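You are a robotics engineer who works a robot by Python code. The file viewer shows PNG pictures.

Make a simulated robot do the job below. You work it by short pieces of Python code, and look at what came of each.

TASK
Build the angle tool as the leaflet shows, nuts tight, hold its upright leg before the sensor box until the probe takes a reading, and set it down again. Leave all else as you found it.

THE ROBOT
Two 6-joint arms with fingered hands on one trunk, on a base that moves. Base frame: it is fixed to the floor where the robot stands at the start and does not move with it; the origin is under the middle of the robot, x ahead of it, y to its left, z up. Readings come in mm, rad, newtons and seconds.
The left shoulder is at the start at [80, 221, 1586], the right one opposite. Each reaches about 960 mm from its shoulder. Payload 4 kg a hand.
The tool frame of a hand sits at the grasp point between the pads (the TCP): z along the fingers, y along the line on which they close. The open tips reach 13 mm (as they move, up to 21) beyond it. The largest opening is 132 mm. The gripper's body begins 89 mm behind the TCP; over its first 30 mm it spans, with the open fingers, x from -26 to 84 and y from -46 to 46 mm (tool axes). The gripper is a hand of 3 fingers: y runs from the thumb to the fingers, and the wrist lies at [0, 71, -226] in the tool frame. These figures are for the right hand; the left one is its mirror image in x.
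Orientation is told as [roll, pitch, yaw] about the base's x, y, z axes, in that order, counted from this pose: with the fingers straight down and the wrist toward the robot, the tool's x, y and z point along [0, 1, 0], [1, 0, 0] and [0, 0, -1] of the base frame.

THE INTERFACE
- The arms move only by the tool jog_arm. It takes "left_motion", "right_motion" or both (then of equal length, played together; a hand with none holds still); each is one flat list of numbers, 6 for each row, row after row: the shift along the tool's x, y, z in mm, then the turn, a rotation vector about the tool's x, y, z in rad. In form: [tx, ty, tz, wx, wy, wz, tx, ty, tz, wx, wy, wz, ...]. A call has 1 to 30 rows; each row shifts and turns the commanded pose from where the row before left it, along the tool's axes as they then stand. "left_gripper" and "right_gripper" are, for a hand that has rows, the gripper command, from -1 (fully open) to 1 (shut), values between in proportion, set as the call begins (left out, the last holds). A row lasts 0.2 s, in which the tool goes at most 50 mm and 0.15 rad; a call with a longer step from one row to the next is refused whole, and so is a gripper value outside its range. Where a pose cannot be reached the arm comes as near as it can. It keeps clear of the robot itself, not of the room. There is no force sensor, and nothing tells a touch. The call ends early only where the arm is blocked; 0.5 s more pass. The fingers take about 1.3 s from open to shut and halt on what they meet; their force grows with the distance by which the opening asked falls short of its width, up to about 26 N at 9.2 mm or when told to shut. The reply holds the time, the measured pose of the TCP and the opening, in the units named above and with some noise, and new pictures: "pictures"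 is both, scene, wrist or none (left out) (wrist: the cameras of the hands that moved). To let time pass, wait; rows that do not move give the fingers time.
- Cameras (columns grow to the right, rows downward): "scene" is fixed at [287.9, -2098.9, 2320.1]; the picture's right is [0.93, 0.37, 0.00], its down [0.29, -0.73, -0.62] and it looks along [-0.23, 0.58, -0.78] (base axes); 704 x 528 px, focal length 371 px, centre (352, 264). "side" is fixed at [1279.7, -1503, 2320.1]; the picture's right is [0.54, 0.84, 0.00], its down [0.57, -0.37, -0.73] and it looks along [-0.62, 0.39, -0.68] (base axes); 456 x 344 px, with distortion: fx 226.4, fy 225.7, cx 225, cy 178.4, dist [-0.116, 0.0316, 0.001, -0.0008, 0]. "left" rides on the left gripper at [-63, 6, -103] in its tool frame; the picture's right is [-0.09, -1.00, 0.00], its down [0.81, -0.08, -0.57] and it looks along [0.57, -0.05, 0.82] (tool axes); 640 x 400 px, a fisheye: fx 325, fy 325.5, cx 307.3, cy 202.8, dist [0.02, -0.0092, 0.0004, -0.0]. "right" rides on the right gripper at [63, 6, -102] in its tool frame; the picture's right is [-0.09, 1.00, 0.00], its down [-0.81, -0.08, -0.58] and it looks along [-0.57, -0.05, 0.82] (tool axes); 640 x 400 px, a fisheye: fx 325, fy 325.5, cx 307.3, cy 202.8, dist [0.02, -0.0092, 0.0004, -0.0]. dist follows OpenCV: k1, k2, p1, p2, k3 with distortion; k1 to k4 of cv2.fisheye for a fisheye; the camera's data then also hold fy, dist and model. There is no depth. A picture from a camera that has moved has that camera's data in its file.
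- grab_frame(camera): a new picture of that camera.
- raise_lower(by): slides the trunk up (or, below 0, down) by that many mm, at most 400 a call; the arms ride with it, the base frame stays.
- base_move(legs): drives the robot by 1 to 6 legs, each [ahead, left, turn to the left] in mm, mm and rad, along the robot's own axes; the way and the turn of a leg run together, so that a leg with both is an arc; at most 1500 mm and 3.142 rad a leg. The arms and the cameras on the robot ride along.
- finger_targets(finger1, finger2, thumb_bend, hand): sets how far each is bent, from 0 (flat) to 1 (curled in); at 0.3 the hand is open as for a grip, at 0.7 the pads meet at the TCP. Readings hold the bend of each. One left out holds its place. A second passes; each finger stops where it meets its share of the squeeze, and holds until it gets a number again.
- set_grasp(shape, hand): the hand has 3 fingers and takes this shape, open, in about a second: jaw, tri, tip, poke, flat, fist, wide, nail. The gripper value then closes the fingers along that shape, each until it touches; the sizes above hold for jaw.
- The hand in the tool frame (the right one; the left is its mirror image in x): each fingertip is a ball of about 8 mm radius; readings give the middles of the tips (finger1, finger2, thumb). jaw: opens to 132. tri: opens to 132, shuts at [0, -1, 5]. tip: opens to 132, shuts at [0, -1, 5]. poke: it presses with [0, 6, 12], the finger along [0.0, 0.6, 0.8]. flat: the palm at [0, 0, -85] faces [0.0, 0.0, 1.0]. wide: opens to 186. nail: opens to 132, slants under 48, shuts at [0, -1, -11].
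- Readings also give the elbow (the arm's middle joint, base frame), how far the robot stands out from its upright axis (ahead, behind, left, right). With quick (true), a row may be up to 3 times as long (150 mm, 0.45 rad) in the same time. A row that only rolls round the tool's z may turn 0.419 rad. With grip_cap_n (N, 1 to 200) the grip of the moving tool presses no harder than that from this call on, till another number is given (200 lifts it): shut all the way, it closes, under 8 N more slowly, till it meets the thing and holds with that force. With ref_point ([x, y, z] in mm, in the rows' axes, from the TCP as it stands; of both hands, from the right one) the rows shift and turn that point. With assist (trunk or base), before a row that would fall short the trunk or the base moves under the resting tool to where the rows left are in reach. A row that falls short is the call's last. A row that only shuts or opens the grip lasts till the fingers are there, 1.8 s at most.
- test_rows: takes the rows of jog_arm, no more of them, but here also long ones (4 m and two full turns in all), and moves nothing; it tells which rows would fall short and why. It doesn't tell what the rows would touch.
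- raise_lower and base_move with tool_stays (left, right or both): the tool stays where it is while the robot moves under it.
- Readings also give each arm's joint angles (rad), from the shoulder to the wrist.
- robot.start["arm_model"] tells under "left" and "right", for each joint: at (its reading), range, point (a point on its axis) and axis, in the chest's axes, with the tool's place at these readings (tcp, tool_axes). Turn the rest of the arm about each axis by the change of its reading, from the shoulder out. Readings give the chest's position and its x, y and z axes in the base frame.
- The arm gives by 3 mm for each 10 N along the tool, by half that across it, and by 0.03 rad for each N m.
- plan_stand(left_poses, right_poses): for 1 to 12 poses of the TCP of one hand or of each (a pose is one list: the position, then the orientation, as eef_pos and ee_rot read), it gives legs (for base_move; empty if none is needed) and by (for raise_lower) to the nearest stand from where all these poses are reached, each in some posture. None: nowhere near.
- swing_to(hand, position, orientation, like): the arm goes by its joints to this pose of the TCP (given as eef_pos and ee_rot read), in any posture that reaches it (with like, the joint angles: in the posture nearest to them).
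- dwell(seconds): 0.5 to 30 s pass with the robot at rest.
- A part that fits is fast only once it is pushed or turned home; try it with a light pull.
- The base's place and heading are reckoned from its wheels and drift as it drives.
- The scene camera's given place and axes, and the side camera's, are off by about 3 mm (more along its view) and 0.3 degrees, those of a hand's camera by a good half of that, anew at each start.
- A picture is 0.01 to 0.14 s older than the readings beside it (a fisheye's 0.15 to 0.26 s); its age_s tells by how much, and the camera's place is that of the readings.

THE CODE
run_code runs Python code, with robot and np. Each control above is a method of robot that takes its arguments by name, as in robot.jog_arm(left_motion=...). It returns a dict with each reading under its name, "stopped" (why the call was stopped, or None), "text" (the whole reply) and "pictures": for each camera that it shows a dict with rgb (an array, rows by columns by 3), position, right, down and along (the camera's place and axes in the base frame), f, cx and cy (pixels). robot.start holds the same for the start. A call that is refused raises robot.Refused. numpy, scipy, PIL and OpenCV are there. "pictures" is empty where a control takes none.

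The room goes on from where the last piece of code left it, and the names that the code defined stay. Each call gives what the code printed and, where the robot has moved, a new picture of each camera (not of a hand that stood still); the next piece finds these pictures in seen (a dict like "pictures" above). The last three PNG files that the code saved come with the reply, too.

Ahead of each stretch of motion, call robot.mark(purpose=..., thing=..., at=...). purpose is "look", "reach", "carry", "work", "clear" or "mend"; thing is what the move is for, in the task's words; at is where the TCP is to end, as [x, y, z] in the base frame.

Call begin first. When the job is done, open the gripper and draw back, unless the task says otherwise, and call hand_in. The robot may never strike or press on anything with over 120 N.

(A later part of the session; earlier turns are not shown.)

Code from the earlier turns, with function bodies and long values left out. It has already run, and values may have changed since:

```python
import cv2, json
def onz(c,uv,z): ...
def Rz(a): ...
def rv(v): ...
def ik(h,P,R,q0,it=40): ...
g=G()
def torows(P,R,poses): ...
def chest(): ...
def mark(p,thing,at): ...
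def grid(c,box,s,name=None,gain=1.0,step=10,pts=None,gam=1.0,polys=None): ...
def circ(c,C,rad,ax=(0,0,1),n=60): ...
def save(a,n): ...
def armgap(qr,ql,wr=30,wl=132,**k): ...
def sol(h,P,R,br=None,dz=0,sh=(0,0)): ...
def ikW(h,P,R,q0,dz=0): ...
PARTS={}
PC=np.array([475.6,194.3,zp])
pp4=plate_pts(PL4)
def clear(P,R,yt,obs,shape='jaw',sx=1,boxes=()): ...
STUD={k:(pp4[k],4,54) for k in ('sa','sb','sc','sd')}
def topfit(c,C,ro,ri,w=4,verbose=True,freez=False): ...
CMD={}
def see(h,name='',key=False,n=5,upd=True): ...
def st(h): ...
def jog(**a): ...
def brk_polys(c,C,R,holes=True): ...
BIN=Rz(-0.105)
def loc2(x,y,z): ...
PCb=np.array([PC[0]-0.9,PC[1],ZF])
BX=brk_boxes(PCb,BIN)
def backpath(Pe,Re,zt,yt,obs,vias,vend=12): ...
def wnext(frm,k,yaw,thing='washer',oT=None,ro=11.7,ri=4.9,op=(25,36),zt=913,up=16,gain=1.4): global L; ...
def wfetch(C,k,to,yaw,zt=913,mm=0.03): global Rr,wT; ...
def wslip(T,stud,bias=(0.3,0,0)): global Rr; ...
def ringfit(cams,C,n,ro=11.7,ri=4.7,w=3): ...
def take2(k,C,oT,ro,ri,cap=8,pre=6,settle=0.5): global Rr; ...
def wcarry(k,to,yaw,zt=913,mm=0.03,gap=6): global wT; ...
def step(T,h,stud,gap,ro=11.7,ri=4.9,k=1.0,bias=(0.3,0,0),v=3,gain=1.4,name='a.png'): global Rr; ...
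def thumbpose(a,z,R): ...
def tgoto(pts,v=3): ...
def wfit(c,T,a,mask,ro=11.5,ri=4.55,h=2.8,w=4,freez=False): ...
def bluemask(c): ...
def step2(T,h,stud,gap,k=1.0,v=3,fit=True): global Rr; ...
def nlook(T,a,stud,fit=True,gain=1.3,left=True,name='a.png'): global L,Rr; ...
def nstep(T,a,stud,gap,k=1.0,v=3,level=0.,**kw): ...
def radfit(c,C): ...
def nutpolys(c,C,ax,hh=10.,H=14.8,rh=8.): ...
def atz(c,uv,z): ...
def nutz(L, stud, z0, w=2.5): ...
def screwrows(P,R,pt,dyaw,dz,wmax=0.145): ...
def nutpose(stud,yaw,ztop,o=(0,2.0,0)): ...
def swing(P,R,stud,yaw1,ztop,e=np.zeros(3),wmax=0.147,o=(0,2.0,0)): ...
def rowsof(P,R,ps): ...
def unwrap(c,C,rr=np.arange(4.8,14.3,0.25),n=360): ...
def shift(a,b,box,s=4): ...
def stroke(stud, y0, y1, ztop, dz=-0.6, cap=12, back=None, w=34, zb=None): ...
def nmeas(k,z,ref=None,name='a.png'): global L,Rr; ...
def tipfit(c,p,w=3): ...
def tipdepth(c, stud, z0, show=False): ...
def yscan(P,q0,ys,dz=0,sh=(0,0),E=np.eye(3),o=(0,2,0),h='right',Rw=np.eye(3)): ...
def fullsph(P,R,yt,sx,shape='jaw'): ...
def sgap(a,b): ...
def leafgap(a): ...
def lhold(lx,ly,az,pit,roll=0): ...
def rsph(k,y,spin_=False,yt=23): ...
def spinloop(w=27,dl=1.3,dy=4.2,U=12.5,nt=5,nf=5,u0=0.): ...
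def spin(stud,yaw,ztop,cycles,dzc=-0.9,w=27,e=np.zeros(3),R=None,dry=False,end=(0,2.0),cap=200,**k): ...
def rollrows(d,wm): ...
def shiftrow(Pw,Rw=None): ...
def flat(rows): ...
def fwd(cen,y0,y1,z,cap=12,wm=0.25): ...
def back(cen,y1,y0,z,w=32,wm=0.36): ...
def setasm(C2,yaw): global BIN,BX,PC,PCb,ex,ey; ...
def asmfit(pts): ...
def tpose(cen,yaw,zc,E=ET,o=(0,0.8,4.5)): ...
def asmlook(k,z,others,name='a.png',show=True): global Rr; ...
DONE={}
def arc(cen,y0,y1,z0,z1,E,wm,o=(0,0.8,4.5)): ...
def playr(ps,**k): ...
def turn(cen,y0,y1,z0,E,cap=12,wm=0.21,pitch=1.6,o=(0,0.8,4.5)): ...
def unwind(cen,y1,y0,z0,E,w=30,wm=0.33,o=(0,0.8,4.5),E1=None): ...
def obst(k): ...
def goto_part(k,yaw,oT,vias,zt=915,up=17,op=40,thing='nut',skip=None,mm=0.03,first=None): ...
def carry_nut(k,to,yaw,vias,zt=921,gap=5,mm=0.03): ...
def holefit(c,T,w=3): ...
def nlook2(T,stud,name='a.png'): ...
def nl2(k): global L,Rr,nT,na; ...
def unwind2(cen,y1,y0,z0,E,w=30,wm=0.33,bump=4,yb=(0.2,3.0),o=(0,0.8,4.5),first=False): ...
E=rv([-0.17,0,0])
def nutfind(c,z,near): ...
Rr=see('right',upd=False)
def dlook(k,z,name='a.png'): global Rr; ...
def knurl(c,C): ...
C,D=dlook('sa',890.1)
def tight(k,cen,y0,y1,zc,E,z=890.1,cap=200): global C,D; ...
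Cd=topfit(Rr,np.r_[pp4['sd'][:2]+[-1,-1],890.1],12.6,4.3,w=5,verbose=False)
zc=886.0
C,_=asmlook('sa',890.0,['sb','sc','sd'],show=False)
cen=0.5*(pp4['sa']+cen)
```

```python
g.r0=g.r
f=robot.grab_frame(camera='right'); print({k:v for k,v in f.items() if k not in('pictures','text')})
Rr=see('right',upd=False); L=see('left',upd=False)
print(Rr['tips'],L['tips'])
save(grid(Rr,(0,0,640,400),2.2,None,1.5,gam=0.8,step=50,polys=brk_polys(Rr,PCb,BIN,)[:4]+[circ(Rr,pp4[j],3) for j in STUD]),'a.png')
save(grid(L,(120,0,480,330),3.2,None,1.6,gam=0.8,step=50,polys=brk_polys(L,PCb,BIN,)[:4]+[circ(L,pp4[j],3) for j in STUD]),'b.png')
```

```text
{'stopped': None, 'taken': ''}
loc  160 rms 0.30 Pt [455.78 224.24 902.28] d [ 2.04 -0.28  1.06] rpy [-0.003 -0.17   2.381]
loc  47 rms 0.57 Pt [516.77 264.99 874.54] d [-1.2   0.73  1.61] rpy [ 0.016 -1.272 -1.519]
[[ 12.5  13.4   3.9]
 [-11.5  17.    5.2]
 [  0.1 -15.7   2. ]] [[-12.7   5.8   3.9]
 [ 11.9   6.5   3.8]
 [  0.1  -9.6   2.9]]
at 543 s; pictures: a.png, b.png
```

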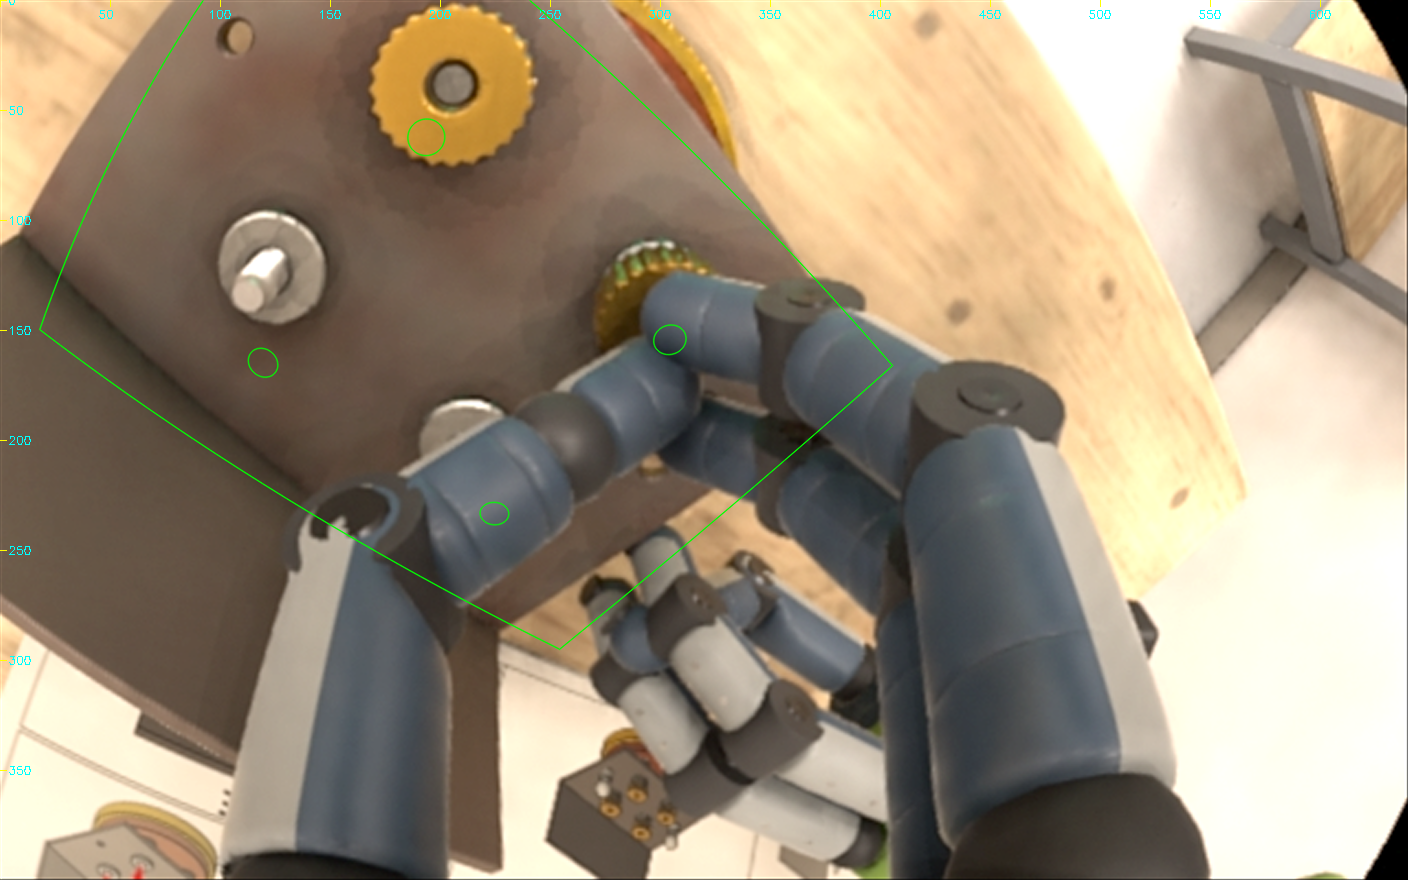

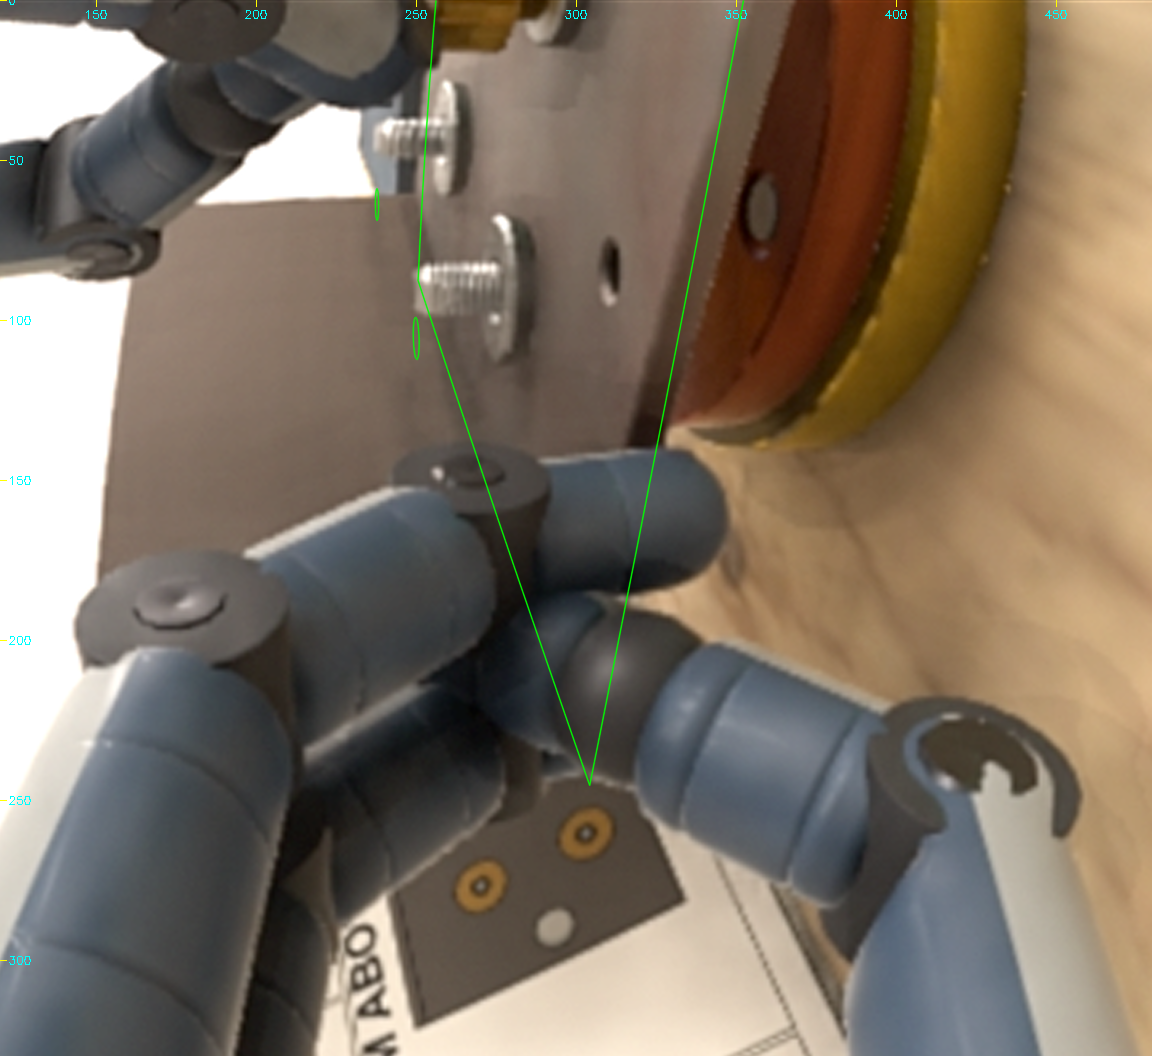

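```python
print(CMD['right'][0],CMD.get('left',[None])[0],g.tol)
P,R,_=CMD['right']; mark('mend','nut',P+[0,0,24])
rows=torows(P,R,[(P+[0,0,z],R) for z in (6,14,20,24,24)])
jog(right_motion=flat(rows)); st('right'); st('left')
print({k:v for k,v in g.r.items() if k not in('pictures','text')})
Rr=see('right',upd=False); L=see('left',upd=False); print(CMD['right'][0])
save(grid(Rr,(0,0,640,400),2.2,None,1.5,gam=0.8,step=50,polys=brk_polys(Rr,PCb,BIN,)[:4]+[circ(Rr,pp4[j],3) for j in STUD]),'a.png')
```

```text
[452.256 223.305 890.227] None 6
right t 543.9 P [452.4 224.3 913.4] e [ 0.2  1.  -0.8] rpy [ 0.    -0.17   2.383] w 0.0 stopped None
left t 543.9 P [518.4 267.1 873.6] e  rpy [ 0.031 -1.269 -1.532] w 0.2 stopped None
{'stopped': None, 'time': 543.9, 'left_eef_pos': [-717.0, -1674.5, 872.3], 'left_ee_rot': [0.017, -1.269, 1.906], 'left_grip_width': 0.2, 'left_shape': 'jaw', 'left_bend': [0.77, 0.77, 0.71], 'left_fingertips': [[-11.7, -8.5, -0.4], [11.3, -8.2, -0.7], [0.2, 5.3, -0.1]], 'left_joint angles': [0.522, 0.4, 0.0, 0.777, 0.513, -1.457, -2.157], 'left_elbow': [-436.9, -1635.7, 1175.8], 'right_eef_pos': [-666.5, -1614.2, 913.6], 'right_ee_rot': [0.0, -0.171, -0.472], 'right_grip_width': 0.0, 'right_shape': 'jaw', 'right_bend': [0.69, 0.69, 0.8], 'right_fingertips': [[12.5, 9.0, 5.3], [-12.6, 8.4, 7.4], [0.4, 0.7, -1.9]], 'right_joint angles': [-0.934, 0.593, 0.0, 0.892, -0.524, -1.552, -1.426], 'right_elbow': [-517.3, -1307.9, 1217.2], "right joints allow a turn about the tool's z of": [0.698, -1.396], 'trunk travel left (down, up)': [-759.0, 81.0], 'robot x, y, heading': [-295.2, -1272.5, -2.855], 'stands out': [558.0, 290.0, 530.0, 317.0], 'chest position': [-298.4, -1277.3, 1506.9], 'chest axes': [[-0.9604, -0.2786, -0.0026], [0.2786, -0.9604, -0.0026], [-0.0018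, -0.0033, 1.0]]}
loc  123 rms 0.25 Pt [452.78 223.58 912.95] d [ 0.49 -1.37 -0.39] rpy [ 0.001 -0.169  2.383]
loc  50 rms 0.53 Pt [517.43 267.33 873.28] d [-1.06 -0.02 -0.85] rpy [ 0.03  -1.269 -1.532]
[452.256 223.305 914.227]
at 544 s; pictures: scene, right, side, a.png
```

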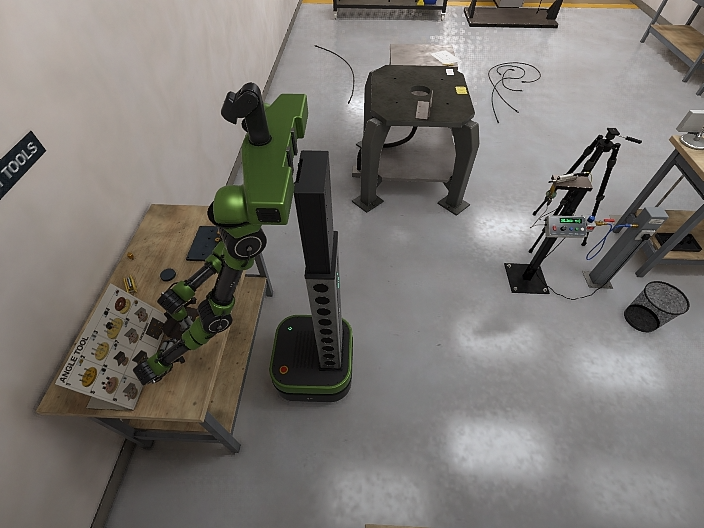

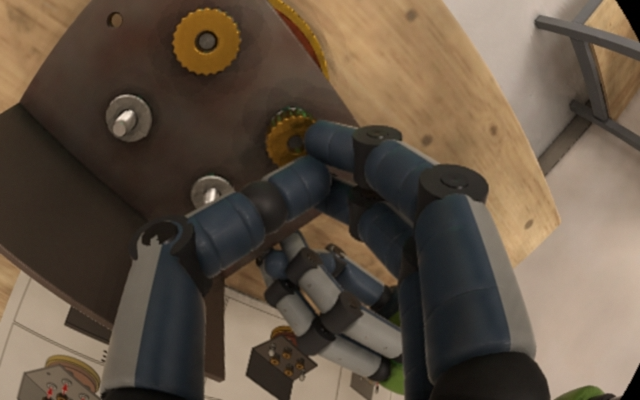

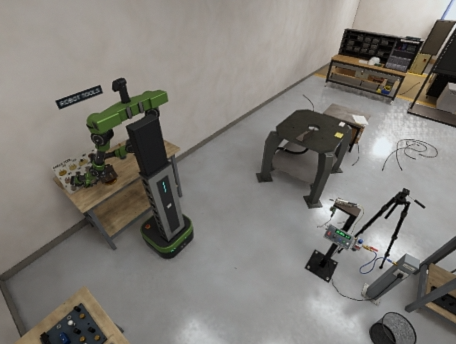

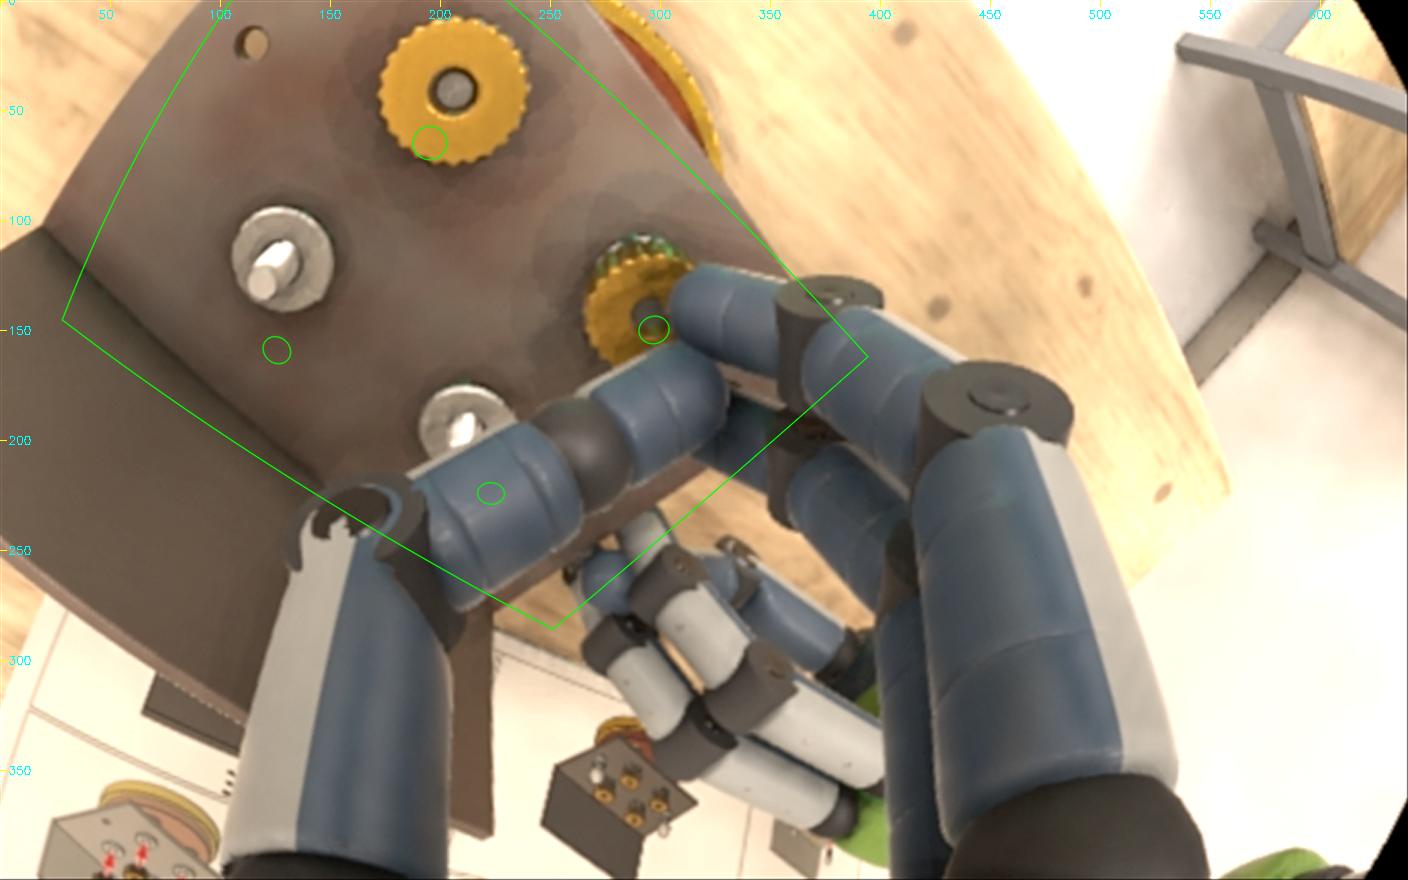

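```python
Cd=topfit(Rr,onz(Rr,(206.5,40.5),890),12.6,4.3,w=4); Cc=tipfit(Rr,onz(Rr,(119.5,129),888.08),w=3); Ca=onz(Rr,(296.5,143.5),890)
print(Cd,Cc,Ca, np.linalg.norm((Cd-Cc)[:2]),np.linalg.norm((Cd-Ca)[:2]))
setasm(*asmfit({'sd':Cd,'sc':Cc,'sa':Ca})); DONE['sa']=890.0
print(pp4,g.ay)
save(grid(Rr,(0,0,450,330),3,None,1.5,gam=0.8,step=50,polys=brk_polys(Rr,PCb,BIN,)+[circ(Rr,pp4[j],3) for j in STUD]),'a.png')
save(grid(L,(120,0,480,330),3.2,None,1.6,gam=0.8,step=50,polys=brk_polys(L,PCb,BIN,)[:4]+[circ(L,pp4[j],3) for j in STUD]+[circ(L,np.r_[pp4['sa'][:2],z],r) for z,r in ((890,12.8),(880,12.8),(875,8))]),'b.png')
save(grid(L,(230,0,330,50),12,None,1.8,gam=0.8,step=10),'c.png')
```

```text
edgefit [436.43 166.71] rms 0.2
[436.431 166.713 890.   ] [487.24  155.084 888.08 ] [448.8   221.355 890.   ] 52.12305118847228 56.02429107856481
asm [467.97 188.22 -22.29] res [ 0.1 -0.  -0.2  0.2  0.1 -0.2]
{'sa': array([448.883, 221.187, 888.08 ]), 'sb': array([499.402, 209.735, 888.08 ]), 'sc': array([487.053, 155.257, 888.08 ]), 'sd': array([436.535, 166.709, 888.08 ]), 'h1': array([480.602, 241.764, 834.465]), 'h2': array([470.598, 146.836, 834.465]), 'c': array([475.6  , 194.3  , 834.465])} -0.22290737767105695
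at 544 s; pictures: a.png, b.png, c.png
```

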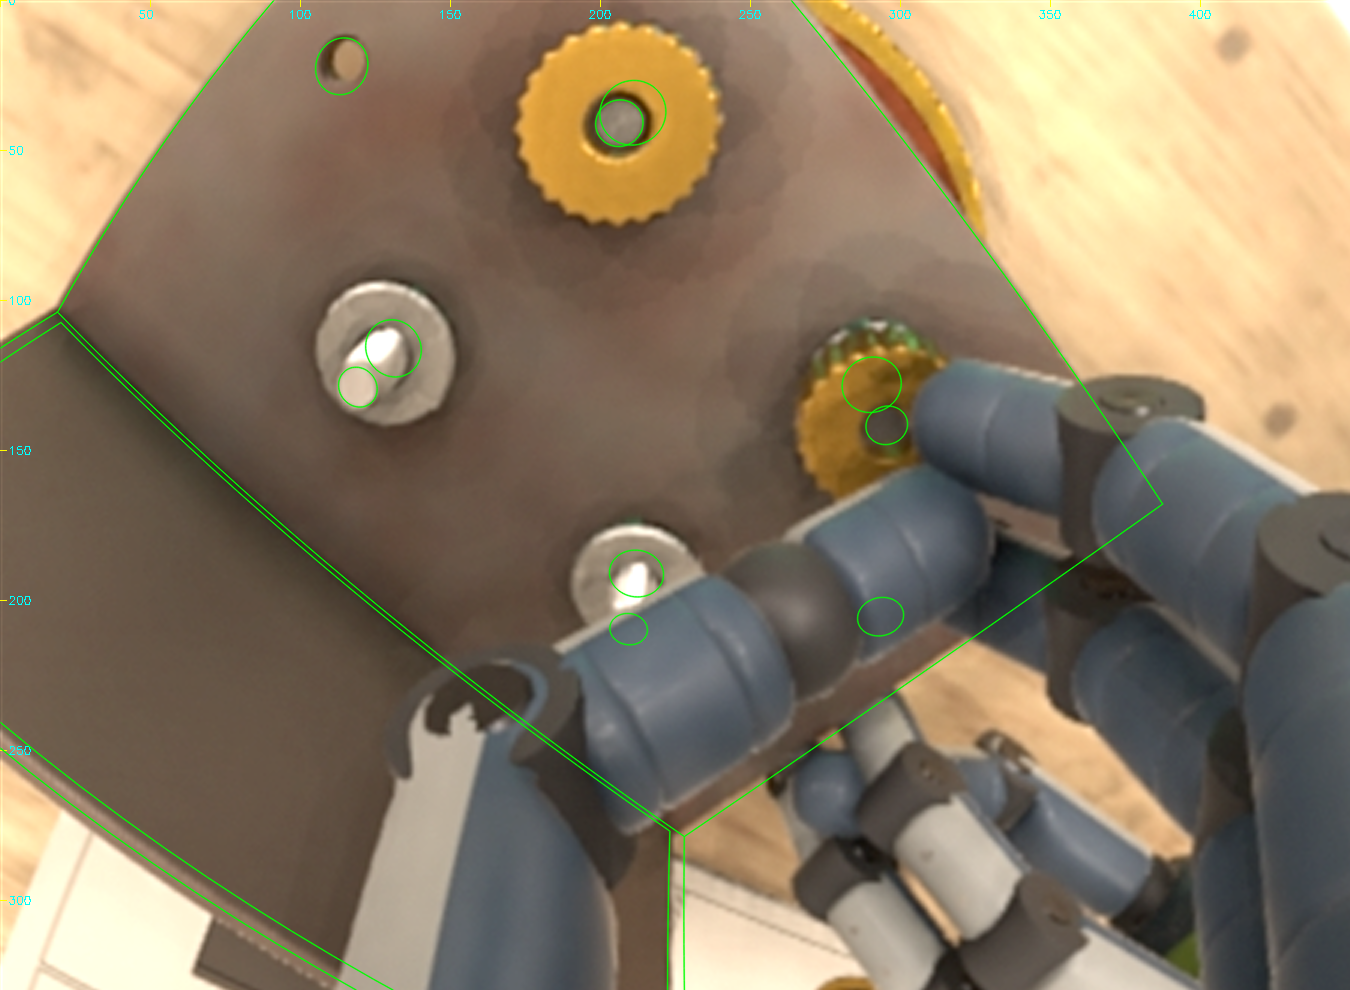

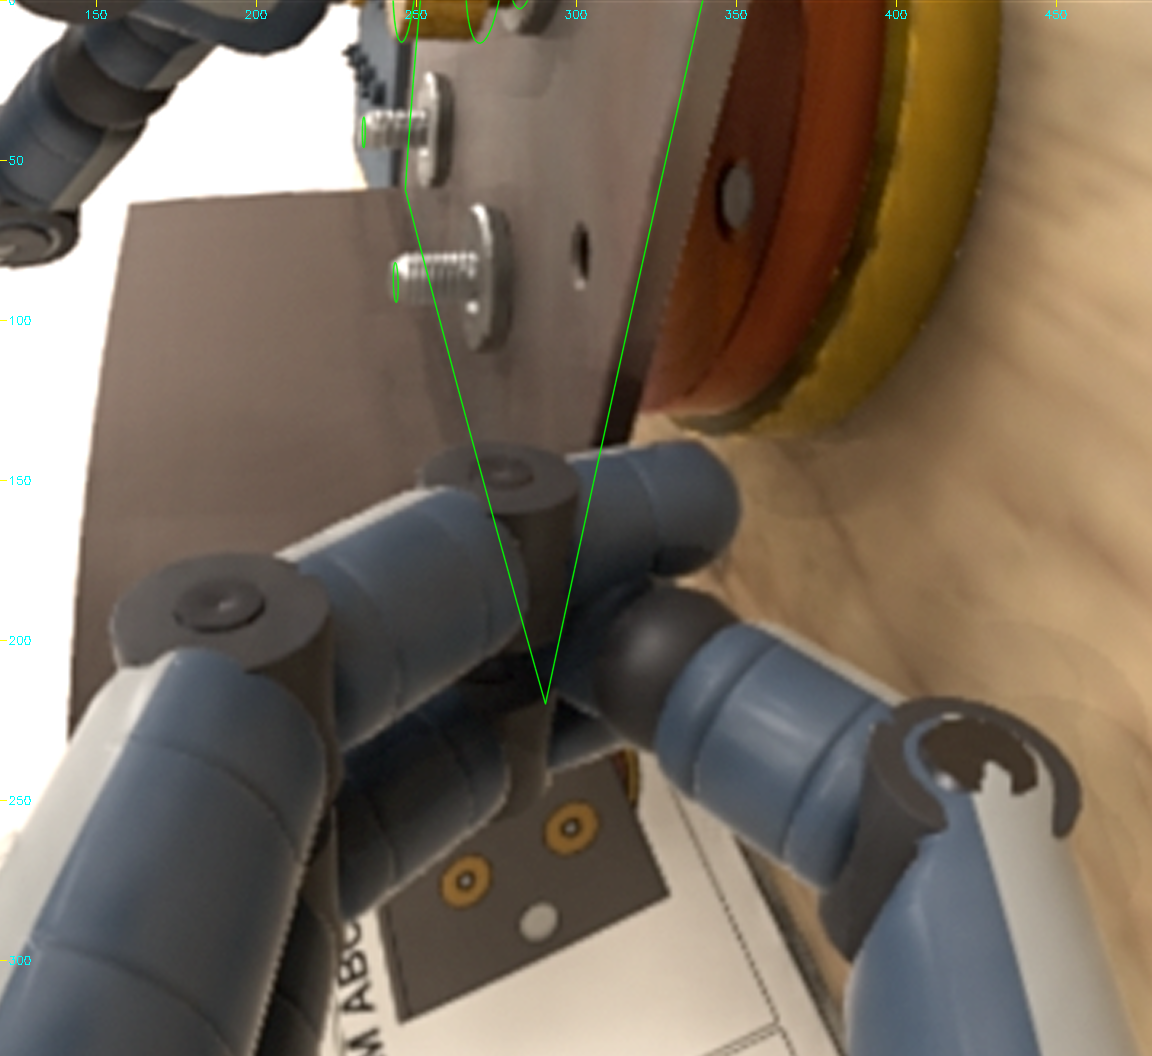

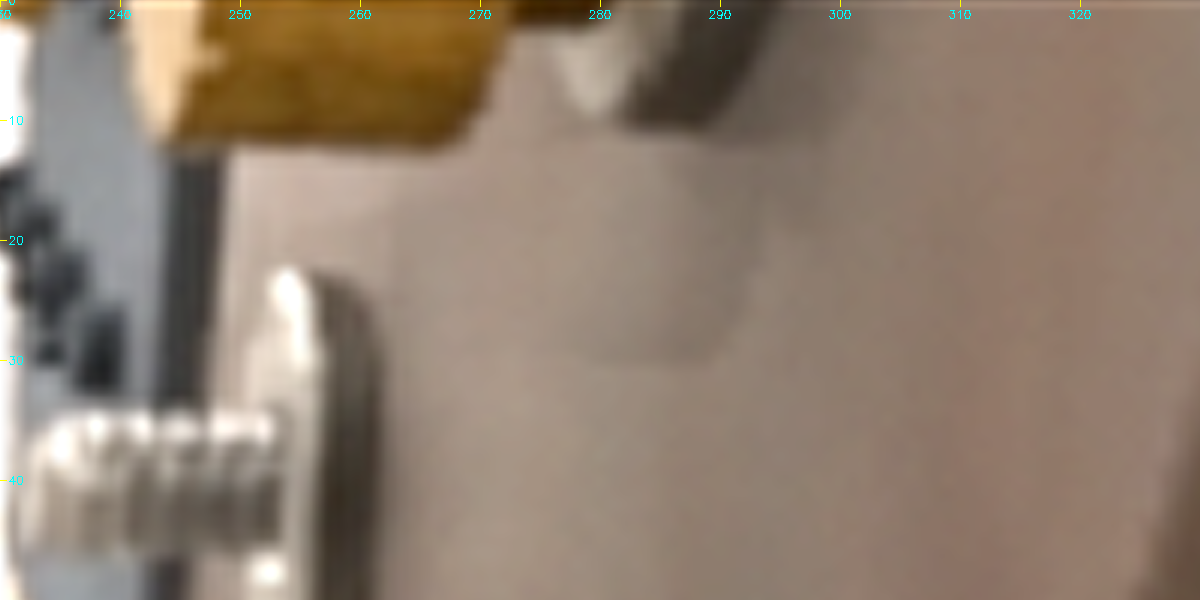

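```python
def rng(k,E,zc,yt,ys,SL=None,mc=1.5,o=(0,0.8,4.5)):
    ob=obst(k); out=[]
    for y in ys:
        p,r=tpose(pp4[k],y,zc,E,o); d=clear(p,r,yt,ob,boxes=BX)
        if SL is not None: d=min(d,(sgap(SL,fullsph(p,r,yt,1))-4,'L'))
        out.append(d)
    return out
def longest(ok,ys):
    best=(0,0,0); s=None
    for i,v in enumerate(list(ok)+[False]):
        if v and s is None: s=i
        if not v and s is not None:
            if ys[i-1]-ys[s]>best[0]: best=(round(ys[i-1]-ys[s],2),round(ys[s],2),round(ys[i-1],2))
            s=None
    return best
PB,RB=lhold(-39,66,-0.9,0.3); SLB=fullsph(PB,RB,9,-1)
ys=np.arange(0,3.7,0.05)
for k in ('sc','sb'):
  if k=='sb': DONE['sc']=890.0
  for al in (-0.15,0,0.1,0.2):
    row=[]
    for be in (0,-0.15,-0.25,-0.35,0.25):
        E=rv([al,0,0])@rv([0,be,0]); o_=rng(k,E,886.5,16.5,ys,SLB); row.append((be,longest([d>1.5 for d,_ in o_],ys)))
    print(k,al,[(b,tuple(map(float,l))) for b,l in row])
DONE.pop('sc')
```

```text
sc -0.15 [(0, (1.0, 0.85, 1.85)), (-0.15, (1.4, 0.6, 2.0)), (-0.25, (1.6, 0.45, 2.05)), (-0.35, (1.8, 0.35, 2.15)), (0.25, (0.3, 1.25, 1.55))]
sc 0 [(0, (1.0, 0.95, 1.95)), (-0.15, (1.35, 0.75, 2.1)), (-0.25, (0.0, 0.0, 0.0)), (-0.35, (0.0, 0.0, 0.0)), (0.25, (0.0, 0.0, 0.0))]
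sc 0.1 [(0, (1.05, 1.0, 2.05)), (-0.15, (0.0, 0.0, 0.0)), (-0.25, (0.0, 0.0, 0.0)), (-0.35, (0.0, 0.0, 0.0)), (0.25, (0.0, 0.0, 0.0))]
sc 0.2 [(0, (0.0, 0.0, 0.0)), (-0.15, (0.0, 0.0, 0.0)), (-0.25, (0.0, 0.0, 0.0)), (-0.35, (0.0, 0.0, 0.0)), (0.25, (0.0, 0.0, 0.0))]
sb -0.15 [(0, (1.0, 0.85, 1.85)), (-0.15, (1.4, 0.6, 2.0)), (-0.25, (1.6, 0.45, 2.05)), (-0.35, (1.05, 0.35, 1.4)), (0.25, (0.3, 1.25, 1.55))]
sb 0 [(0, (1.0, 0.95, 1.95)), (-0.15, (1.35, 0.75, 2.1)), (-0.25, (0.0, 0.0, 0.0)), (-0.35, (0.0, 0.0, 0.0)), (0.25, (0.0, 0.0, 0.0))]
sb 0.1 [(0, (1.05, 1.0, 2.05)), (-0.15, (0.0, 0.0, 0.0)), (-0.25, (0.0, 0.0, 0.0)), (-0.35, (0.0, 0.0, 0.0)), (0.25, (0.0, 0.0, 0.0))]
sb 0.2 [(0, (0.0, 0.0, 0.0)), (-0.15, (0.0, 0.0, 0.0)), (-0.25, (0.0, 0.0, 0.0)), (-0.35, (0.0, 0.0, 0.0)), (0.25, (0.0, 0.0, 0.0))]
at 544 s; pictures: none, as the robot has not moved
```

```python
q0=np.array(g.r['right_joint angles']); ysr=np.arange(2.4,0.3,-0.2)
print('yaws',ysr.round(1))
for dz in (0,-40,-80):
    ql,ml=sol('left',PB,RB,dz=dz); ql2,e,ml2=ikW('left',PB,RB,g.r['left_joint angles'],dz)
    print('dz',dz,'left',ql2.round(2),round(ml2,2),round(e,4))
    for k in ('sc','sb'):
        for nm,E in (('E0',np.eye(3)),('a-.15',rv([-0.15,0,0])),('E1',rv([-0.1,0,0])@rv([0,-0.25,0])),('E2',rv([-0.12,0,0])@rv([0,-0.35,0]))):
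            a=yscan(np.r_[pp4[k][:2],887],q0,ysr,dz,E=E,o=(0,0.8,4.5))
            print('  ',k,nm,' '.join('%5.2f'%m for y,m,q in a),'gap',[armgap(q,ql2,wr=30,wl=10,dz=dz)[0] for y,m,q in a[2::3]])
```

```text
yaws [2.4 2.2 2.  1.8 1.6 1.4 1.2 1.  0.8 0.6 0.4]
dz 0 left [ 0.67 -0.01  0.    1.32  0.56 -1.46 -1.89] 0.54 0.0
   sc E0  0.51  0.42  0.34  0.29  0.21 -9.00 -9.00 -9.00 -9.00 -9.00 -9.00 gap [31, 43, 64]
   sc a-.15  0.54  0.45  0.37  0.30  0.23  0.18  0.15  0.12  0.11  0.12  0.13 gap [40, 47, 60]
   sc E1  0.65  0.53  0.42  0.32  0.24  0.18  0.14  0.13  0.18 -9.00 -9.00 gap [38, 39, 40]
   sc E2  0.72  0.60  0.47  0.36  0.27  0.19  0.15  0.14  0.19 -9.00 -9.00 gap [39, 37, 32]
   sb E0  0.21 -9.00 -9.00 -9.00 -9.00 -9.00 -9.00 -9.00 -9.00 -9.00 -9.00 gap [6, 23, 44]
   sb a-.15  0.33  0.21 -9.00 -9.00 -9.00 -9.00 -9.00 -9.00 -9.00 -9.00 -9.00 gap [8, 18, 33]
   sb E1  0.69  0.59  0.49  0.42  0.30 -9.00 -9.00 -9.00 -9.00 -9.00 -9.00 gap [2, 17, 37]
   sb E2  0.75  0.63  0.52  0.43  0.37  0.19 -9.00 -9.00 -9.00 -9.00 -9.00 gap [1, 15, 30]
dz -40 left [ 0.67 -0.05  0.    1.48  0.56 -1.57 -1.83] 0.44 0.0
   sc E0  0.41  0.31  0.22  0.14  0.08  0.04  0.02  0.01  0.01  0.01  0.01 gap [31, 42, 60]
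   sc a-.15  0.43  0.34  0.25  0.17  0.10  0.04 -0.00 -0.03 -0.05 -0.04 -0.02 gap [40, 47, 60]
   sc E1  0.55  0.44  0.32  0.22  0.13  0.05 -0.00 -0.03 -0.03 -0.01  0.04 gap [38, 39, 40]
   sc E2  0.62  0.50  0.38  0.26  0.16  0.08  0.01 -0.02 -0.02  0.02  0.11 gap [39, 37, 32]
   sb E0  0.49  0.38  0.12 -9.00 -9.00 -9.00 -9.00 -9.00 -9.00 -9.00 -9.00 gap [3, 17, 32]
   sb a-.15  0.51  0.44  0.37  0.31  0.27  0.24  0.15  0.01 -9.00  0.01 -0.12 gap [8, 20, 33]
   sb E1  0.59  0.48  0.37  0.29  0.22  0.18  0.21 -9.00 -9.00 -9.00 -9.00 gap [2, 18, 20]
   sb E2  0.65  0.53  0.41  0.31  0.23  0.18  0.18 -9.00 -9.00 -9.00 -9.00 gap [1, 15, 17]
dz -80 left [ 0.67 -0.07  0.    1.62  0.56 -1.67 -1.76] 0.34 0.0
   sc E0  0.32  0.21  0.12  0.03 -0.05 -0.10 -0.15 -0.17 -0.18 -0.18 -0.16 gap [31, 42, 60]
   sc a-.15  0.33  0.23  0.14  0.06 -0.01 -0.08 -0.13 -0.16 -0.18 -0.17 -0.15 gap [40, 47, 60]
   sc E1  0.46  0.34  0.23  0.12  0.03 -0.06 -0.12 -0.16 -0.18 -0.17 -0.14 gap [38, 39, 40]
   sc E2  0.53  0.41  0.29  0.17  0.06 -0.03 -0.10 -0.14 -0.16 -0.15 -0.11 gap [39, 37, 32]
   sb E0  0.38  0.30  0.22  0.18  0.01 -9.00 -9.00 -9.00 -9.00 -9.00 -9.00 gap [3, 16, 30]
   sb a-.15  0.40  0.31  0.23  0.16  0.10  0.05  0.02 -0.00 -0.01 -0.00  0.02 gap [8, 20, 33]
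   sb E1  0.49  0.38  0.27  0.18  0.10  0.04  0.01  0.02  0.06 -9.00 -9.00 gap [2, 18, 4]
   sb E2  0.55  0.43  0.32  0.21  0.12  0.05  0.02  0.02 -9.00 -9.00 -9.00 gap [1, 15, -6]
at 544 s; pictures: none, as the robot has not moved
```

```python
def ikS(h,P,R,q0,dz=0,sh=(0,0)):
    c,Rc=chest(); return ik(h,Rc.T@(np.array(P,float)-c-[sh[0],sh[1],dz]),Rc.T@R,q0)
E1=rv([-0.1,0,0])@rv([0,-0.25,0]); E2=rv([-0.12,0,0])@rv([0,-0.35,0])
print('yaws',ysr.round(1))
for sh,dz in (((0,100),0),((0,150),0),((0,150),30),((0,200),20),((0,200),50),((0,250),50)):
    ql2,e,ml2=ikS('left',PB,RB,g.r['left_joint angles'],dz,sh)
    print(sh,'dz',dz,'left',ql2.round(2),round(ml2,2),round(e,4))
    for k in ('sc','sb'):
        for nm,E in (('E0',np.eye(3)),('E2',E2)):
            a=yscan(np.r_[pp4[k][:2],887],q0,ysr,dz,sh,E=E,o=(0,0.8,4.5))
            print('  ',k,nm,' '.join('%5.2f'%m for y,m,q in a),'gap',[armgap(q,ql2,wr=30,wl=10,dz=dz,sh=sh)[0] for y,m,q in a[2::2]])
    for k in ('nutB','nutC'):
        a=yscan(PARTS[k],q0,[2.4,2.0],dz,sh,o=(0,2,0)); print('  ',k,[round(m,2) for y,m,q in a],end='')
    print()
```

```text
yaws [2.4 2.2 2.  1.8 1.6 1.4 1.2 1.  0.8 0.6 0.4]
(0, 100) dz 0 left [ 0.41 -0.15  0.    1.46  0.59 -1.33 -1.68] 0.68 0.0
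   sc E0  0.50  0.39  0.28  0.18  0.10  0.03 -0.03 -0.07 -0.09 -0.10 -0.10 gap [31, 36, 48, 60, 58]
   sc E2  0.77  0.64  0.51  0.38  0.26  0.15  0.07 -0.00 -0.04 -0.06 -0.05 gap [39, 35, 41, 32, 12]
   sb E0  0.52  0.41  0.32  0.24  0.18  0.13  0.11  0.11  0.12  0.12  0.11 gap [3, 14, 24, 31, 33]
   sb E2  0.75  0.63  0.50  0.38  0.27  0.18  0.11  0.07  0.06  0.09  0.14 gap [1, 8, 17, -7, -3]
   nutB [np.float64(0.26), np.float64(0.79)]   nutC [np.float64(0.11), np.float64(0.68)]
(0, 150) dz 0 left [ 0.24 -0.19  0.    1.5   0.59 -1.24 -1.54] 0.77 0.0
   sc E0  0.53  0.41  0.30  0.19  0.09  0.01 -0.06 -0.11 -0.15 -0.16 -0.16 gap [31, 36, 48, 60, 58]
   sc E2  0.82  0.69  0.55  0.42  0.29  0.17  0.07 -0.01 -0.07 -0.10 -0.11 gap [39, 35, 41, 32, 12]
   sb E0  0.52  0.41  0.30  0.21  0.13  0.06  0.01 -0.03 -0.05 -0.06 -0.05 gap [3, 14, 24, 31, 33]
   sb E2  0.78  0.65  0.52  0.39  0.28  0.17  0.09  0.02 -0.02 -0.03 -0.01 gap [1, 8, 17, -7, -3]
   nutB [np.float64(0.12), np.float64(0.68)]   nutC [np.float64(-0.01), np.float64(0.59)]
(0, 150) dz 30 left [ 0.24 -0.16  0.    1.37  0.61 -1.16 -1.6 ] 0.85 0.0
   sc E0  0.60  0.48  0.37  0.27  0.18  0.10  0.04 -0.01 -0.04 -0.06 -0.06 gap [31, 36, 48, 60, 58]
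   sc E2  0.89  0.76  0.62  0.49  0.36  0.25  0.15  0.08  0.02 -0.00 -0.01 gap [39, 35, 41, 32, 12]
   sb E0  0.59  0.48  0.38  0.29  0.22  0.17  0.13  0.10  0.09  0.09  0.09 gap [3, 14, 24, 31, 33]
   sb E2  0.86  0.73  0.59  0.47  0.35  0.25  0.17  0.12  0.09  0.10  0.13 gap [1, 8, 17, -7, -3]
   nutB [np.float64(0.15), np.float64(0.74)]   nutC [np.float64(0.0), np.float64(0.65)]
(0, 200) dz 20 left [ 0.07 -0.19  0.    1.43  0.6  -1.09 -1.43] 0.92 0.0
   sc E0  0.62  0.50  0.38  0.27  0.16  0.08 -0.00 -0.06 -0.11 -0.13 -0.14 gap [31, 36, 48, 60, 58]
   sc E2  0.92  0.80  0.66  0.52  0.38  0.26  0.15  0.06 -0.01 -0.06 -0.08 gap [39, 35, 41, 32, 12]
   sb E0  0.59  0.47  0.36  0.26  0.17  0.09  0.03 -0.01 -0.04 -0.06 -0.06 gap [3, 14, 24, 31, 33]
   sb E2  0.87  0.75  0.61  0.48  0.35  0.24  0.14  0.07  0.01 -0.01 -0.02 gap [1, 8, 17, -7, -3]
   nutB [np.float64(0.0), np.float64(0.63)]   nutC [np.float64(-0.13), np.float64(0.55)]
(0, 200) dz 50 left [ 0.07 -0.15  0.    1.3   0.63 -1.01 -1.49] 0.99 0.0
   sc E0  0.69  0.57  0.45  0.34  0.24  0.16  0.09  0.04 -0.00 -0.03 -0.03 gap [31, 36, 48, 60, 58]
   sc E2  1.00  0.87  0.73  0.59  0.46  0.34  0.23  0.14  0.08  0.04  0.02 gap [39, 35, 41, 32, 12]
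   sb E0  0.66  0.55  0.44  0.34  0.26  0.19  0.14  0.11  0.08  0.07  0.07 gap [3, 14, 24, 31, 33]
   sb E2  0.95  0.82  0.68  0.55  0.43  0.32  0.23  0.16  0.12  0.10  0.11 gap [1, 8, 17, -7, -3]
   nutB [np.float64(0.02), np.float64(0.7)]   nutC [np.float64(-0.12), np.float64(0.62)]
(0, 250) dz 50 left [-0.11 -0.14  0.    1.29  0.61 -0.92 -1.33] 1.01 0.0
   sc E0  0.75  0.62  0.50  0.38  0.28  0.18  0.10  0.04 -0.01 -0.05 -0.07 gap [31, 36, 48, 60, 58]
   sc E2  0.99  0.94  0.80  0.66  0.52  0.39  0.27  0.17  0.09  0.03  0.00 gap [39, 35, 41, 32, 12]
   sb E0  0.70  0.58  0.46  0.36  0.26  0.18  0.12  0.06  0.03  0.01 -0.00 gap [3, 14, 24, 31, 33]
   sb E2  1.00  0.88  0.74  0.60  0.47  0.35  0.24  0.16  0.10  0.06  0.05 gap [1, 8, 17, -7, -3]
   nutB [np.float64(-0.12), np.float64(0.63)]   nutC [np.float64(-0.28), np.float64(0.34)]
at 544 s; pictures: none, as the robot has not moved
```

```python
ys=np.arange(-3.2,0,0.05)
for k in ('sc','sb'):
  if k=='sb': DONE['sc']=890.0
  for al in (-0.15,-0.1,-0.05):
    row=[]
    for be in (0,0.15,0.25,0.35,0.45):
        E=rv([al,0,0])@rv([0,be,0]); o_=rng(k,E,888,16.5,ys,SLB); row.append((be,longest([d>1.5 for d,_ in o_],ys)))
    print(k,al,[(b,tuple(map(float,l))) for b,l in row])
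DONE.pop('sc')
E1=rv([-0.1,0,0])@rv([0,0.25,0]); E2=rv([-0.12,0,0])@rv([0,0.35,0])
qp=np.array([-0.86,0.38,0,1.15,0.2,-0.85,2.6]); ysr=np.arange(-0.7,-2.9,-0.2)
print('yaws',ysr.round(1))
for sh,dz in (((0,0),0),((0,150),0),((0,200),0),((0,250),0),((0,300),0),((0,250),-40)):
    ql2,e,ml2=ikS('left',PB,RB,g.r['left_joint angles'],dz,sh)
    print(sh,'dz',dz,'left',ql2.round(2),round(ml2,2),round(e,4))
    for k in ('sc','sb'):
        for nm,E in (('E0',np.eye(3)),('E2',E2)):
            a=yscan(np.r_[pp4[k][:2],887],[-0.8,0.5,0,0.9,0.4,-1.3,1.4],ysr,dz,sh,E=E,o=(0,0.8,4.5))
            print('  ',k,nm,' '.join('%5.2f'%m for y,m,q in a),'gap',[armgap(q,ql2,wr=30,wl=10,dz=dz,sh=sh)[0] for y,m,q in a[1::3]])
    for k in ('nutB','nutC'):
        a=yscan(PARTS[k],[0.5,0.5,0,0.9,0.4,-1.3,1.4],[-1.6,-2.0],dz,sh,o=(0,2,0)); print('  ',k,[round(float(m),2) for y,m,q in a],end='')
    print()
```

```text
sc -0.15 [(0, (1.0, -2.3, -1.3)), (0.15, (1.4, -2.45, -1.05)), (0.25, (1.6, -2.5, -0.9)), (0.35, (1.85, -2.6, -0.75)), (0.45, (1.9, -2.65, -0.75))]
sc -0.1 [(0, (1.0, -2.35, -1.35)), (0.15, (1.35, -2.45, -1.1)), (0.25, (1.55, -2.55, -1.0)), (0.35, (1.75, -2.6, -0.85)), (0.45, (1.95, -2.7, -0.75))]
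sc -0.05 [(0, (1.0, -2.35, -1.35)), (0.15, (1.35, -2.5, -1.15)), (0.25, (1.55, -2.6, -1.05)), (0.35, (1.7, -2.65, -0.95)), (0.45, (0.0, 0.0, 0.0))]
sb -0.15 [(0, (1.0, -2.3, -1.3)), (0.15, (1.4, -2.45, -1.05)), (0.25, (1.6, -2.5, -0.9)), (0.35, (1.85, -2.6, -0.75)), (0.45, (1.9, -2.65, -0.75))]
sb -0.1 [(0, (1.0, -2.35, -1.35)), (0.15, (1.35, -2.45, -1.1)), (0.25, (1.55, -2.55, -1.0)), (0.35, (1.75, -2.6, -0.85)), (0.45, (1.95, -2.7, -0.75))]
sb -0.05 [(0, (1.0, -2.35, -1.35)), (0.15, (1.35, -2.5, -1.15)), (0.25, (1.55, -2.6, -1.05)), (0.35, (1.7, -2.65, -0.95)), (0.45, (0.0, 0.0, 0.0))]
yaws [-0.7 -0.9 -1.1 -1.3 -1.5 -1.7 -1.9 -2.1 -2.3 -2.5 -2.7]
(0, 0) dz 0 left [ 0.67 -0.01  0.    1.32  0.56 -1.46 -1.89] 0.54 0.0
   sc E0  0.41  0.51  0.61  0.72  0.83  0.80  0.57  0.30  0.01 -0.29 -0.58 gap [43, 43, 63, 71]
   sc E2  0.59  0.71  0.84  0.95  0.97  0.69  0.39  0.10 -0.17 -0.42 -0.65 gap [43, 28, 47, 47]
   sb E0 -9.00  0.32  0.49  0.60  0.69  0.76  0.53  0.25 -0.07 -0.38 -0.68 gap [6, 23, 37, 23]
   sb E2  0.68  0.81  0.92  0.93  0.91  0.63  0.32  0.01 -0.28 -0.55 -0.82 gap [-3, 7, 11, 20]
   nutB [0.26, 0.48]   nutC [0.22, 0.43]
(0, 150) dz 0 left [ 0.24 -0.19  0.    1.5   0.59 -1.24 -1.54] 0.77 0.0
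   sc E0  0.14  0.24  0.36  0.47  0.59  0.72  0.81  0.59  0.34  0.06 -0.23 gap [43, 43, 63, 71]
   sc E2  0.36  0.49  0.62  0.76  0.88  0.94  0.72  0.42  0.14 -0.12 -0.35 gap [43, 28, 47, 47]
   sb E0  0.24  0.34  0.45  0.56  0.68  0.80  0.73  0.49  0.23 -0.06 -0.35 gap [6, 23, 37, 23]
   sb E2  0.44  0.57  0.70  0.83  0.93  0.89  0.61  0.32  0.04 -0.22 -0.44 gap [-3, 7, 11, 20]
   nutB [0.22, 0.39]   nutC [0.31, 0.42]
(0, 200) dz 0 left [ 0.07 -0.21  0.    1.51  0.58 -1.14 -1.39] 0.87 0.0
   sc E0  0.07  0.17  0.28  0.39  0.52  0.64  0.76  0.70  0.47  0.20 -0.08 gap [43, 43, 63, 71]
   sc E2  0.28  0.41  0.55  0.69  0.82  0.87  0.85  0.56  0.27 -0.00 -0.24 gap [43, 28, 47, 47]
   sb E0  0.16  0.26  0.37  0.48  0.60  0.72  0.82  0.60  0.35  0.07 -0.22 gap [6, 23, 37, 23]
   sb E2  0.36  0.49  0.63  0.76  0.88  0.97  0.73  0.43  0.15 -0.11 -0.35 gap [-3, 7, 11, 20]
   nutB [0.29, 0.41]   nutC [-9.0, 0.01]
(0, 250) dz 0 left [-0.11 -0.21  0.    1.51  0.56 -1.05 -1.23] 0.94 0.0
   sc E0  0.00  0.10  0.20  0.32  0.44  0.56  0.69  0.81  0.60  0.35  0.07 gap [43, 43, 63, 71]
   sc E2  0.20  0.33  0.47  0.61  0.74  0.83  0.83  0.71  0.42  0.13 -0.12 gap [43, 28, 47, 47]
   sb E0  0.09  0.18  0.29  0.40  0.53  0.65  0.77  0.70  0.47  0.20 -0.08 gap [6, 23, 37, 23]
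   sb E2  0.29  0.42  0.55  0.69  0.82  0.91  0.86  0.57  0.28  0.01 -0.24 gap [-3, 7, 11, 20]
   nutB [-9.0, 0.2]   nutC [-9.0, -9.0]
(0, 300) dz 0 left [-0.28 -0.18  0.    1.49  0.51 -0.96 -1.06] 0.97 0.0001
   sc E0 -0.06  0.03  0.13  0.24  0.36  0.48  0.61  0.73  0.73  0.50  0.24 gap [43, 43, 63, 71]
   sc E2  0.13  0.25  0.38  0.52  0.66  0.80  0.80  0.80  0.58  0.29  0.02 gap [43, 28, 47, 47]
   sb E0  0.02  0.11  0.21  0.33  0.45  0.57  0.70  0.81  0.60  0.35  0.07 gap [6, 23, 37, 23]
   sb E2  0.21  0.34  0.47  0.61  0.75  0.86  0.86  0.72  0.42  0.14 -0.12 gap [-3, 7, 11, 20]
   nutB [-9.0, -9.0]   nutC [-9.0, -9.0]
(0, 250) dz -40 left [-0.11 -0.24  0.    1.66  0.52 -1.15 -1.16] 0.86 0.0
   sc E0 -0.10  0.00  0.11  0.23  0.35  0.47  0.59  0.71  0.55  0.31  0.06 gap [43, 43, 63, 71]
   sc E2  0.11  0.24  0.37  0.51  0.65  0.71  0.71  0.69  0.42  0.16 -0.08 gap [43, 28, 47, 47]
   sb E0 -0.01  0.09  0.20  0.31  0.43  0.55  0.67  0.65  0.42  0.18 -0.09 gap [6, 23, 37, 23]
   sb E2  0.19  0.32  0.46  0.59  0.71  0.79  0.80  0.56  0.29  0.04 -0.19 gap [-3, 7, 11, 20]
   nutB [0.24, 0.33]   nutC [-9.0, -9.0]
at 544 s; pictures: none, as the robot has not moved
```

```python
A0=(PC[:2].copy(),g.ay); print(A0)
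LB=(-34,61,-0.85,0.3)
PB0,RB0=lhold(*LB)
piv=loc2(12,-22,0)[:2]; dA=0.47
C1=piv+Rz(dA)[:2,:2]@(A0[0]-piv); print('new centre',C1)
setasm(C1,A0[1]+dA)
try:
    PB,RB=lhold(*LB); SLB=fullsph(PB,RB,9,-1)
    ql2,e,ml2=ikS('left',PB,RB,g.r['left_joint angles']); print('left',PB,ql2.round(2),round(ml2,2),e, 'clear',clear(PB,RB,23,{j:o for j,o in obst(None).items()},sx=-1))
    ysr=np.arange(-0.3,-2.2,-0.2); print(ysr.round(1))
    for k in ('sc','sb'):
        if k=='sb': DONE['sc']=890.0
        for nm,E in (('E0',np.eye(3)),('E1',E1),('E2',E2)):
            a=yscan(np.r_[pp4[k][:2],887],[-0.8,0.5,0,0.9,0.4,-1.3,1.2],ysr,0,E=E,o=(0,0.8,4.5))
            print('  ',k,nm,' '.join('%5.2f'%m for y,m,q in a),'gap',[armgap(q,ql2,wr=30,wl=10) for y,m,q in a[0::3]])
            print('       ',['%.0f%s'%(d,n[:2]) for d,n in rng(k,E,888,22,ysr,SLB)])
    DONE.pop('sc')
    E=rv([-0.1,0,0]); ysr=np.arange(0.7,-0.9,-0.2); print(ysr.round(1))
    for E in (np.eye(3),rv([-0.1,0,0]),rv([-0.17,0,0])):
        a=yscan(np.r_[pp4['sa'][:2],886],[-0.8,0.7,0,0.6,0.4,-1.7,0.2],ysr,0,E=E,o=(0,0.8,4.5))
        print('   sa',' '.join('%5.2f'%m for y,m,q in a),[armgap(q,ql2,wr=30,wl=10)[0] for y,m,q in a[0::2]],['%.0f%s'%(d,n[:2]) for d,n in rng('sa',E,885.5,22,ysr,SLB)])
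finally: setasm(*A0)
```

```text
(array([467.968, 188.222]), np.float64(-0.22290737767105695))
new centre [457.792 182.51 ]
left [406.485 235.696 871.008] [ 0.65 -0.39  0.    1.65  0.6  -1.14 -1.47] 0.76 4.156922074817185e-07 clear (-0.1840349827612655, 'sa')
[-0.3 -0.5 -0.7 -0.9 -1.1 -1.3 -1.5 -1.7 -1.9 -2.1]
   sc E0  0.29  0.36  0.43  0.52  0.62  0.73  0.84  0.80  0.56  0.29 gap [(41, 7, 6), (35, 7, 6), (52, 8, 6), (68, 6, 6)]
        ['-11le', '-11le', '-7le', '0le', '6fl', '6fl', '6fl', '6fl', '2le', '-6le']
   sc E1  0.33  0.43  0.54  0.65  0.77  0.88  0.97  0.71  0.43  0.14 gap [(43, 7, 6), (25, 7, 6), (41, 7, 6), (51, 3, 5)]
        ['-5le', '0le', '4fl', '4fl', '4fl', '4fl', '4fl', '4fl', '4fl', '-0le']
   sc E2  0.37  0.48  0.60  0.72  0.85  0.96  0.97  0.68  0.39  0.09 gap [(44, 8, 6), (22, 7, 6), (35, 7, 6), (40, 3, 5)]
        ['-1le', '3le', '3fl', '3fl', '3fl', '3fl', '3fl', '3fl', '3fl', '3le']
   sb E0 -9.00 -9.00  0.32  0.49  0.61  0.70  0.78  0.73  0.47  0.19 gap [(2, 7, 6), (15, 8, 6), (30, 8, 6), (19, 6, 6)]
        ['-11le', '-11le', '-7le', '0le', '6fl', '6fl', '6fl', '5sc', '2le', '-6le']
   sb E1  0.43  0.52  0.63  0.74  0.86  0.92  0.88  0.61  0.32  0.02 gap [(-4, 7, 6), (2, 7, 6), (16, 3, 5), (19, 6, 6)]
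        ['-5le', '0le', '4fl', '4fl', '4fl', '4fl', '4fl', '4fl', '4fl', '-0le']
   sb E2  0.46  0.57  0.69  0.81  0.93  0.98  0.87  0.57  0.26 -0.03 gap [(-4, 7, 6), (-3, 7, 6), (6, 3, 5), (12, 3, 5)]
        ['-1le', '3le', '3fl', '3fl', '3fl', '3fl', '3fl', '3fl', '3fl', '3le']
[ 0.7  0.5  0.3  0.1 -0.1 -0.3 -0.5 -0.7]
   sa -9.00 -9.00 -9.00  0.22  0.24  0.30  0.37  0.46 [-8, -2, -4, -16] ['2L', '3fl', '3fl', '2L', '-2L', '-7L', '-14L', '-19L']
   sa  0.10  0.12  0.15  0.19  0.24  0.31  0.39  0.48 [-9, -2, -5, -16] ['2fl', '2fl', '2fl', '2L', '-3L', '-7L', '-15L', '-21L']
   sa  0.09  0.11  0.15  0.20  0.26  0.33  0.41  0.50 [-9, -2, -5, -16] ['0fl', '0fl', '0fl', '0fl', '-3L', '-8L', '-15L', '-22L']
at 544 s; pictures: none, as the robot has not moved
```

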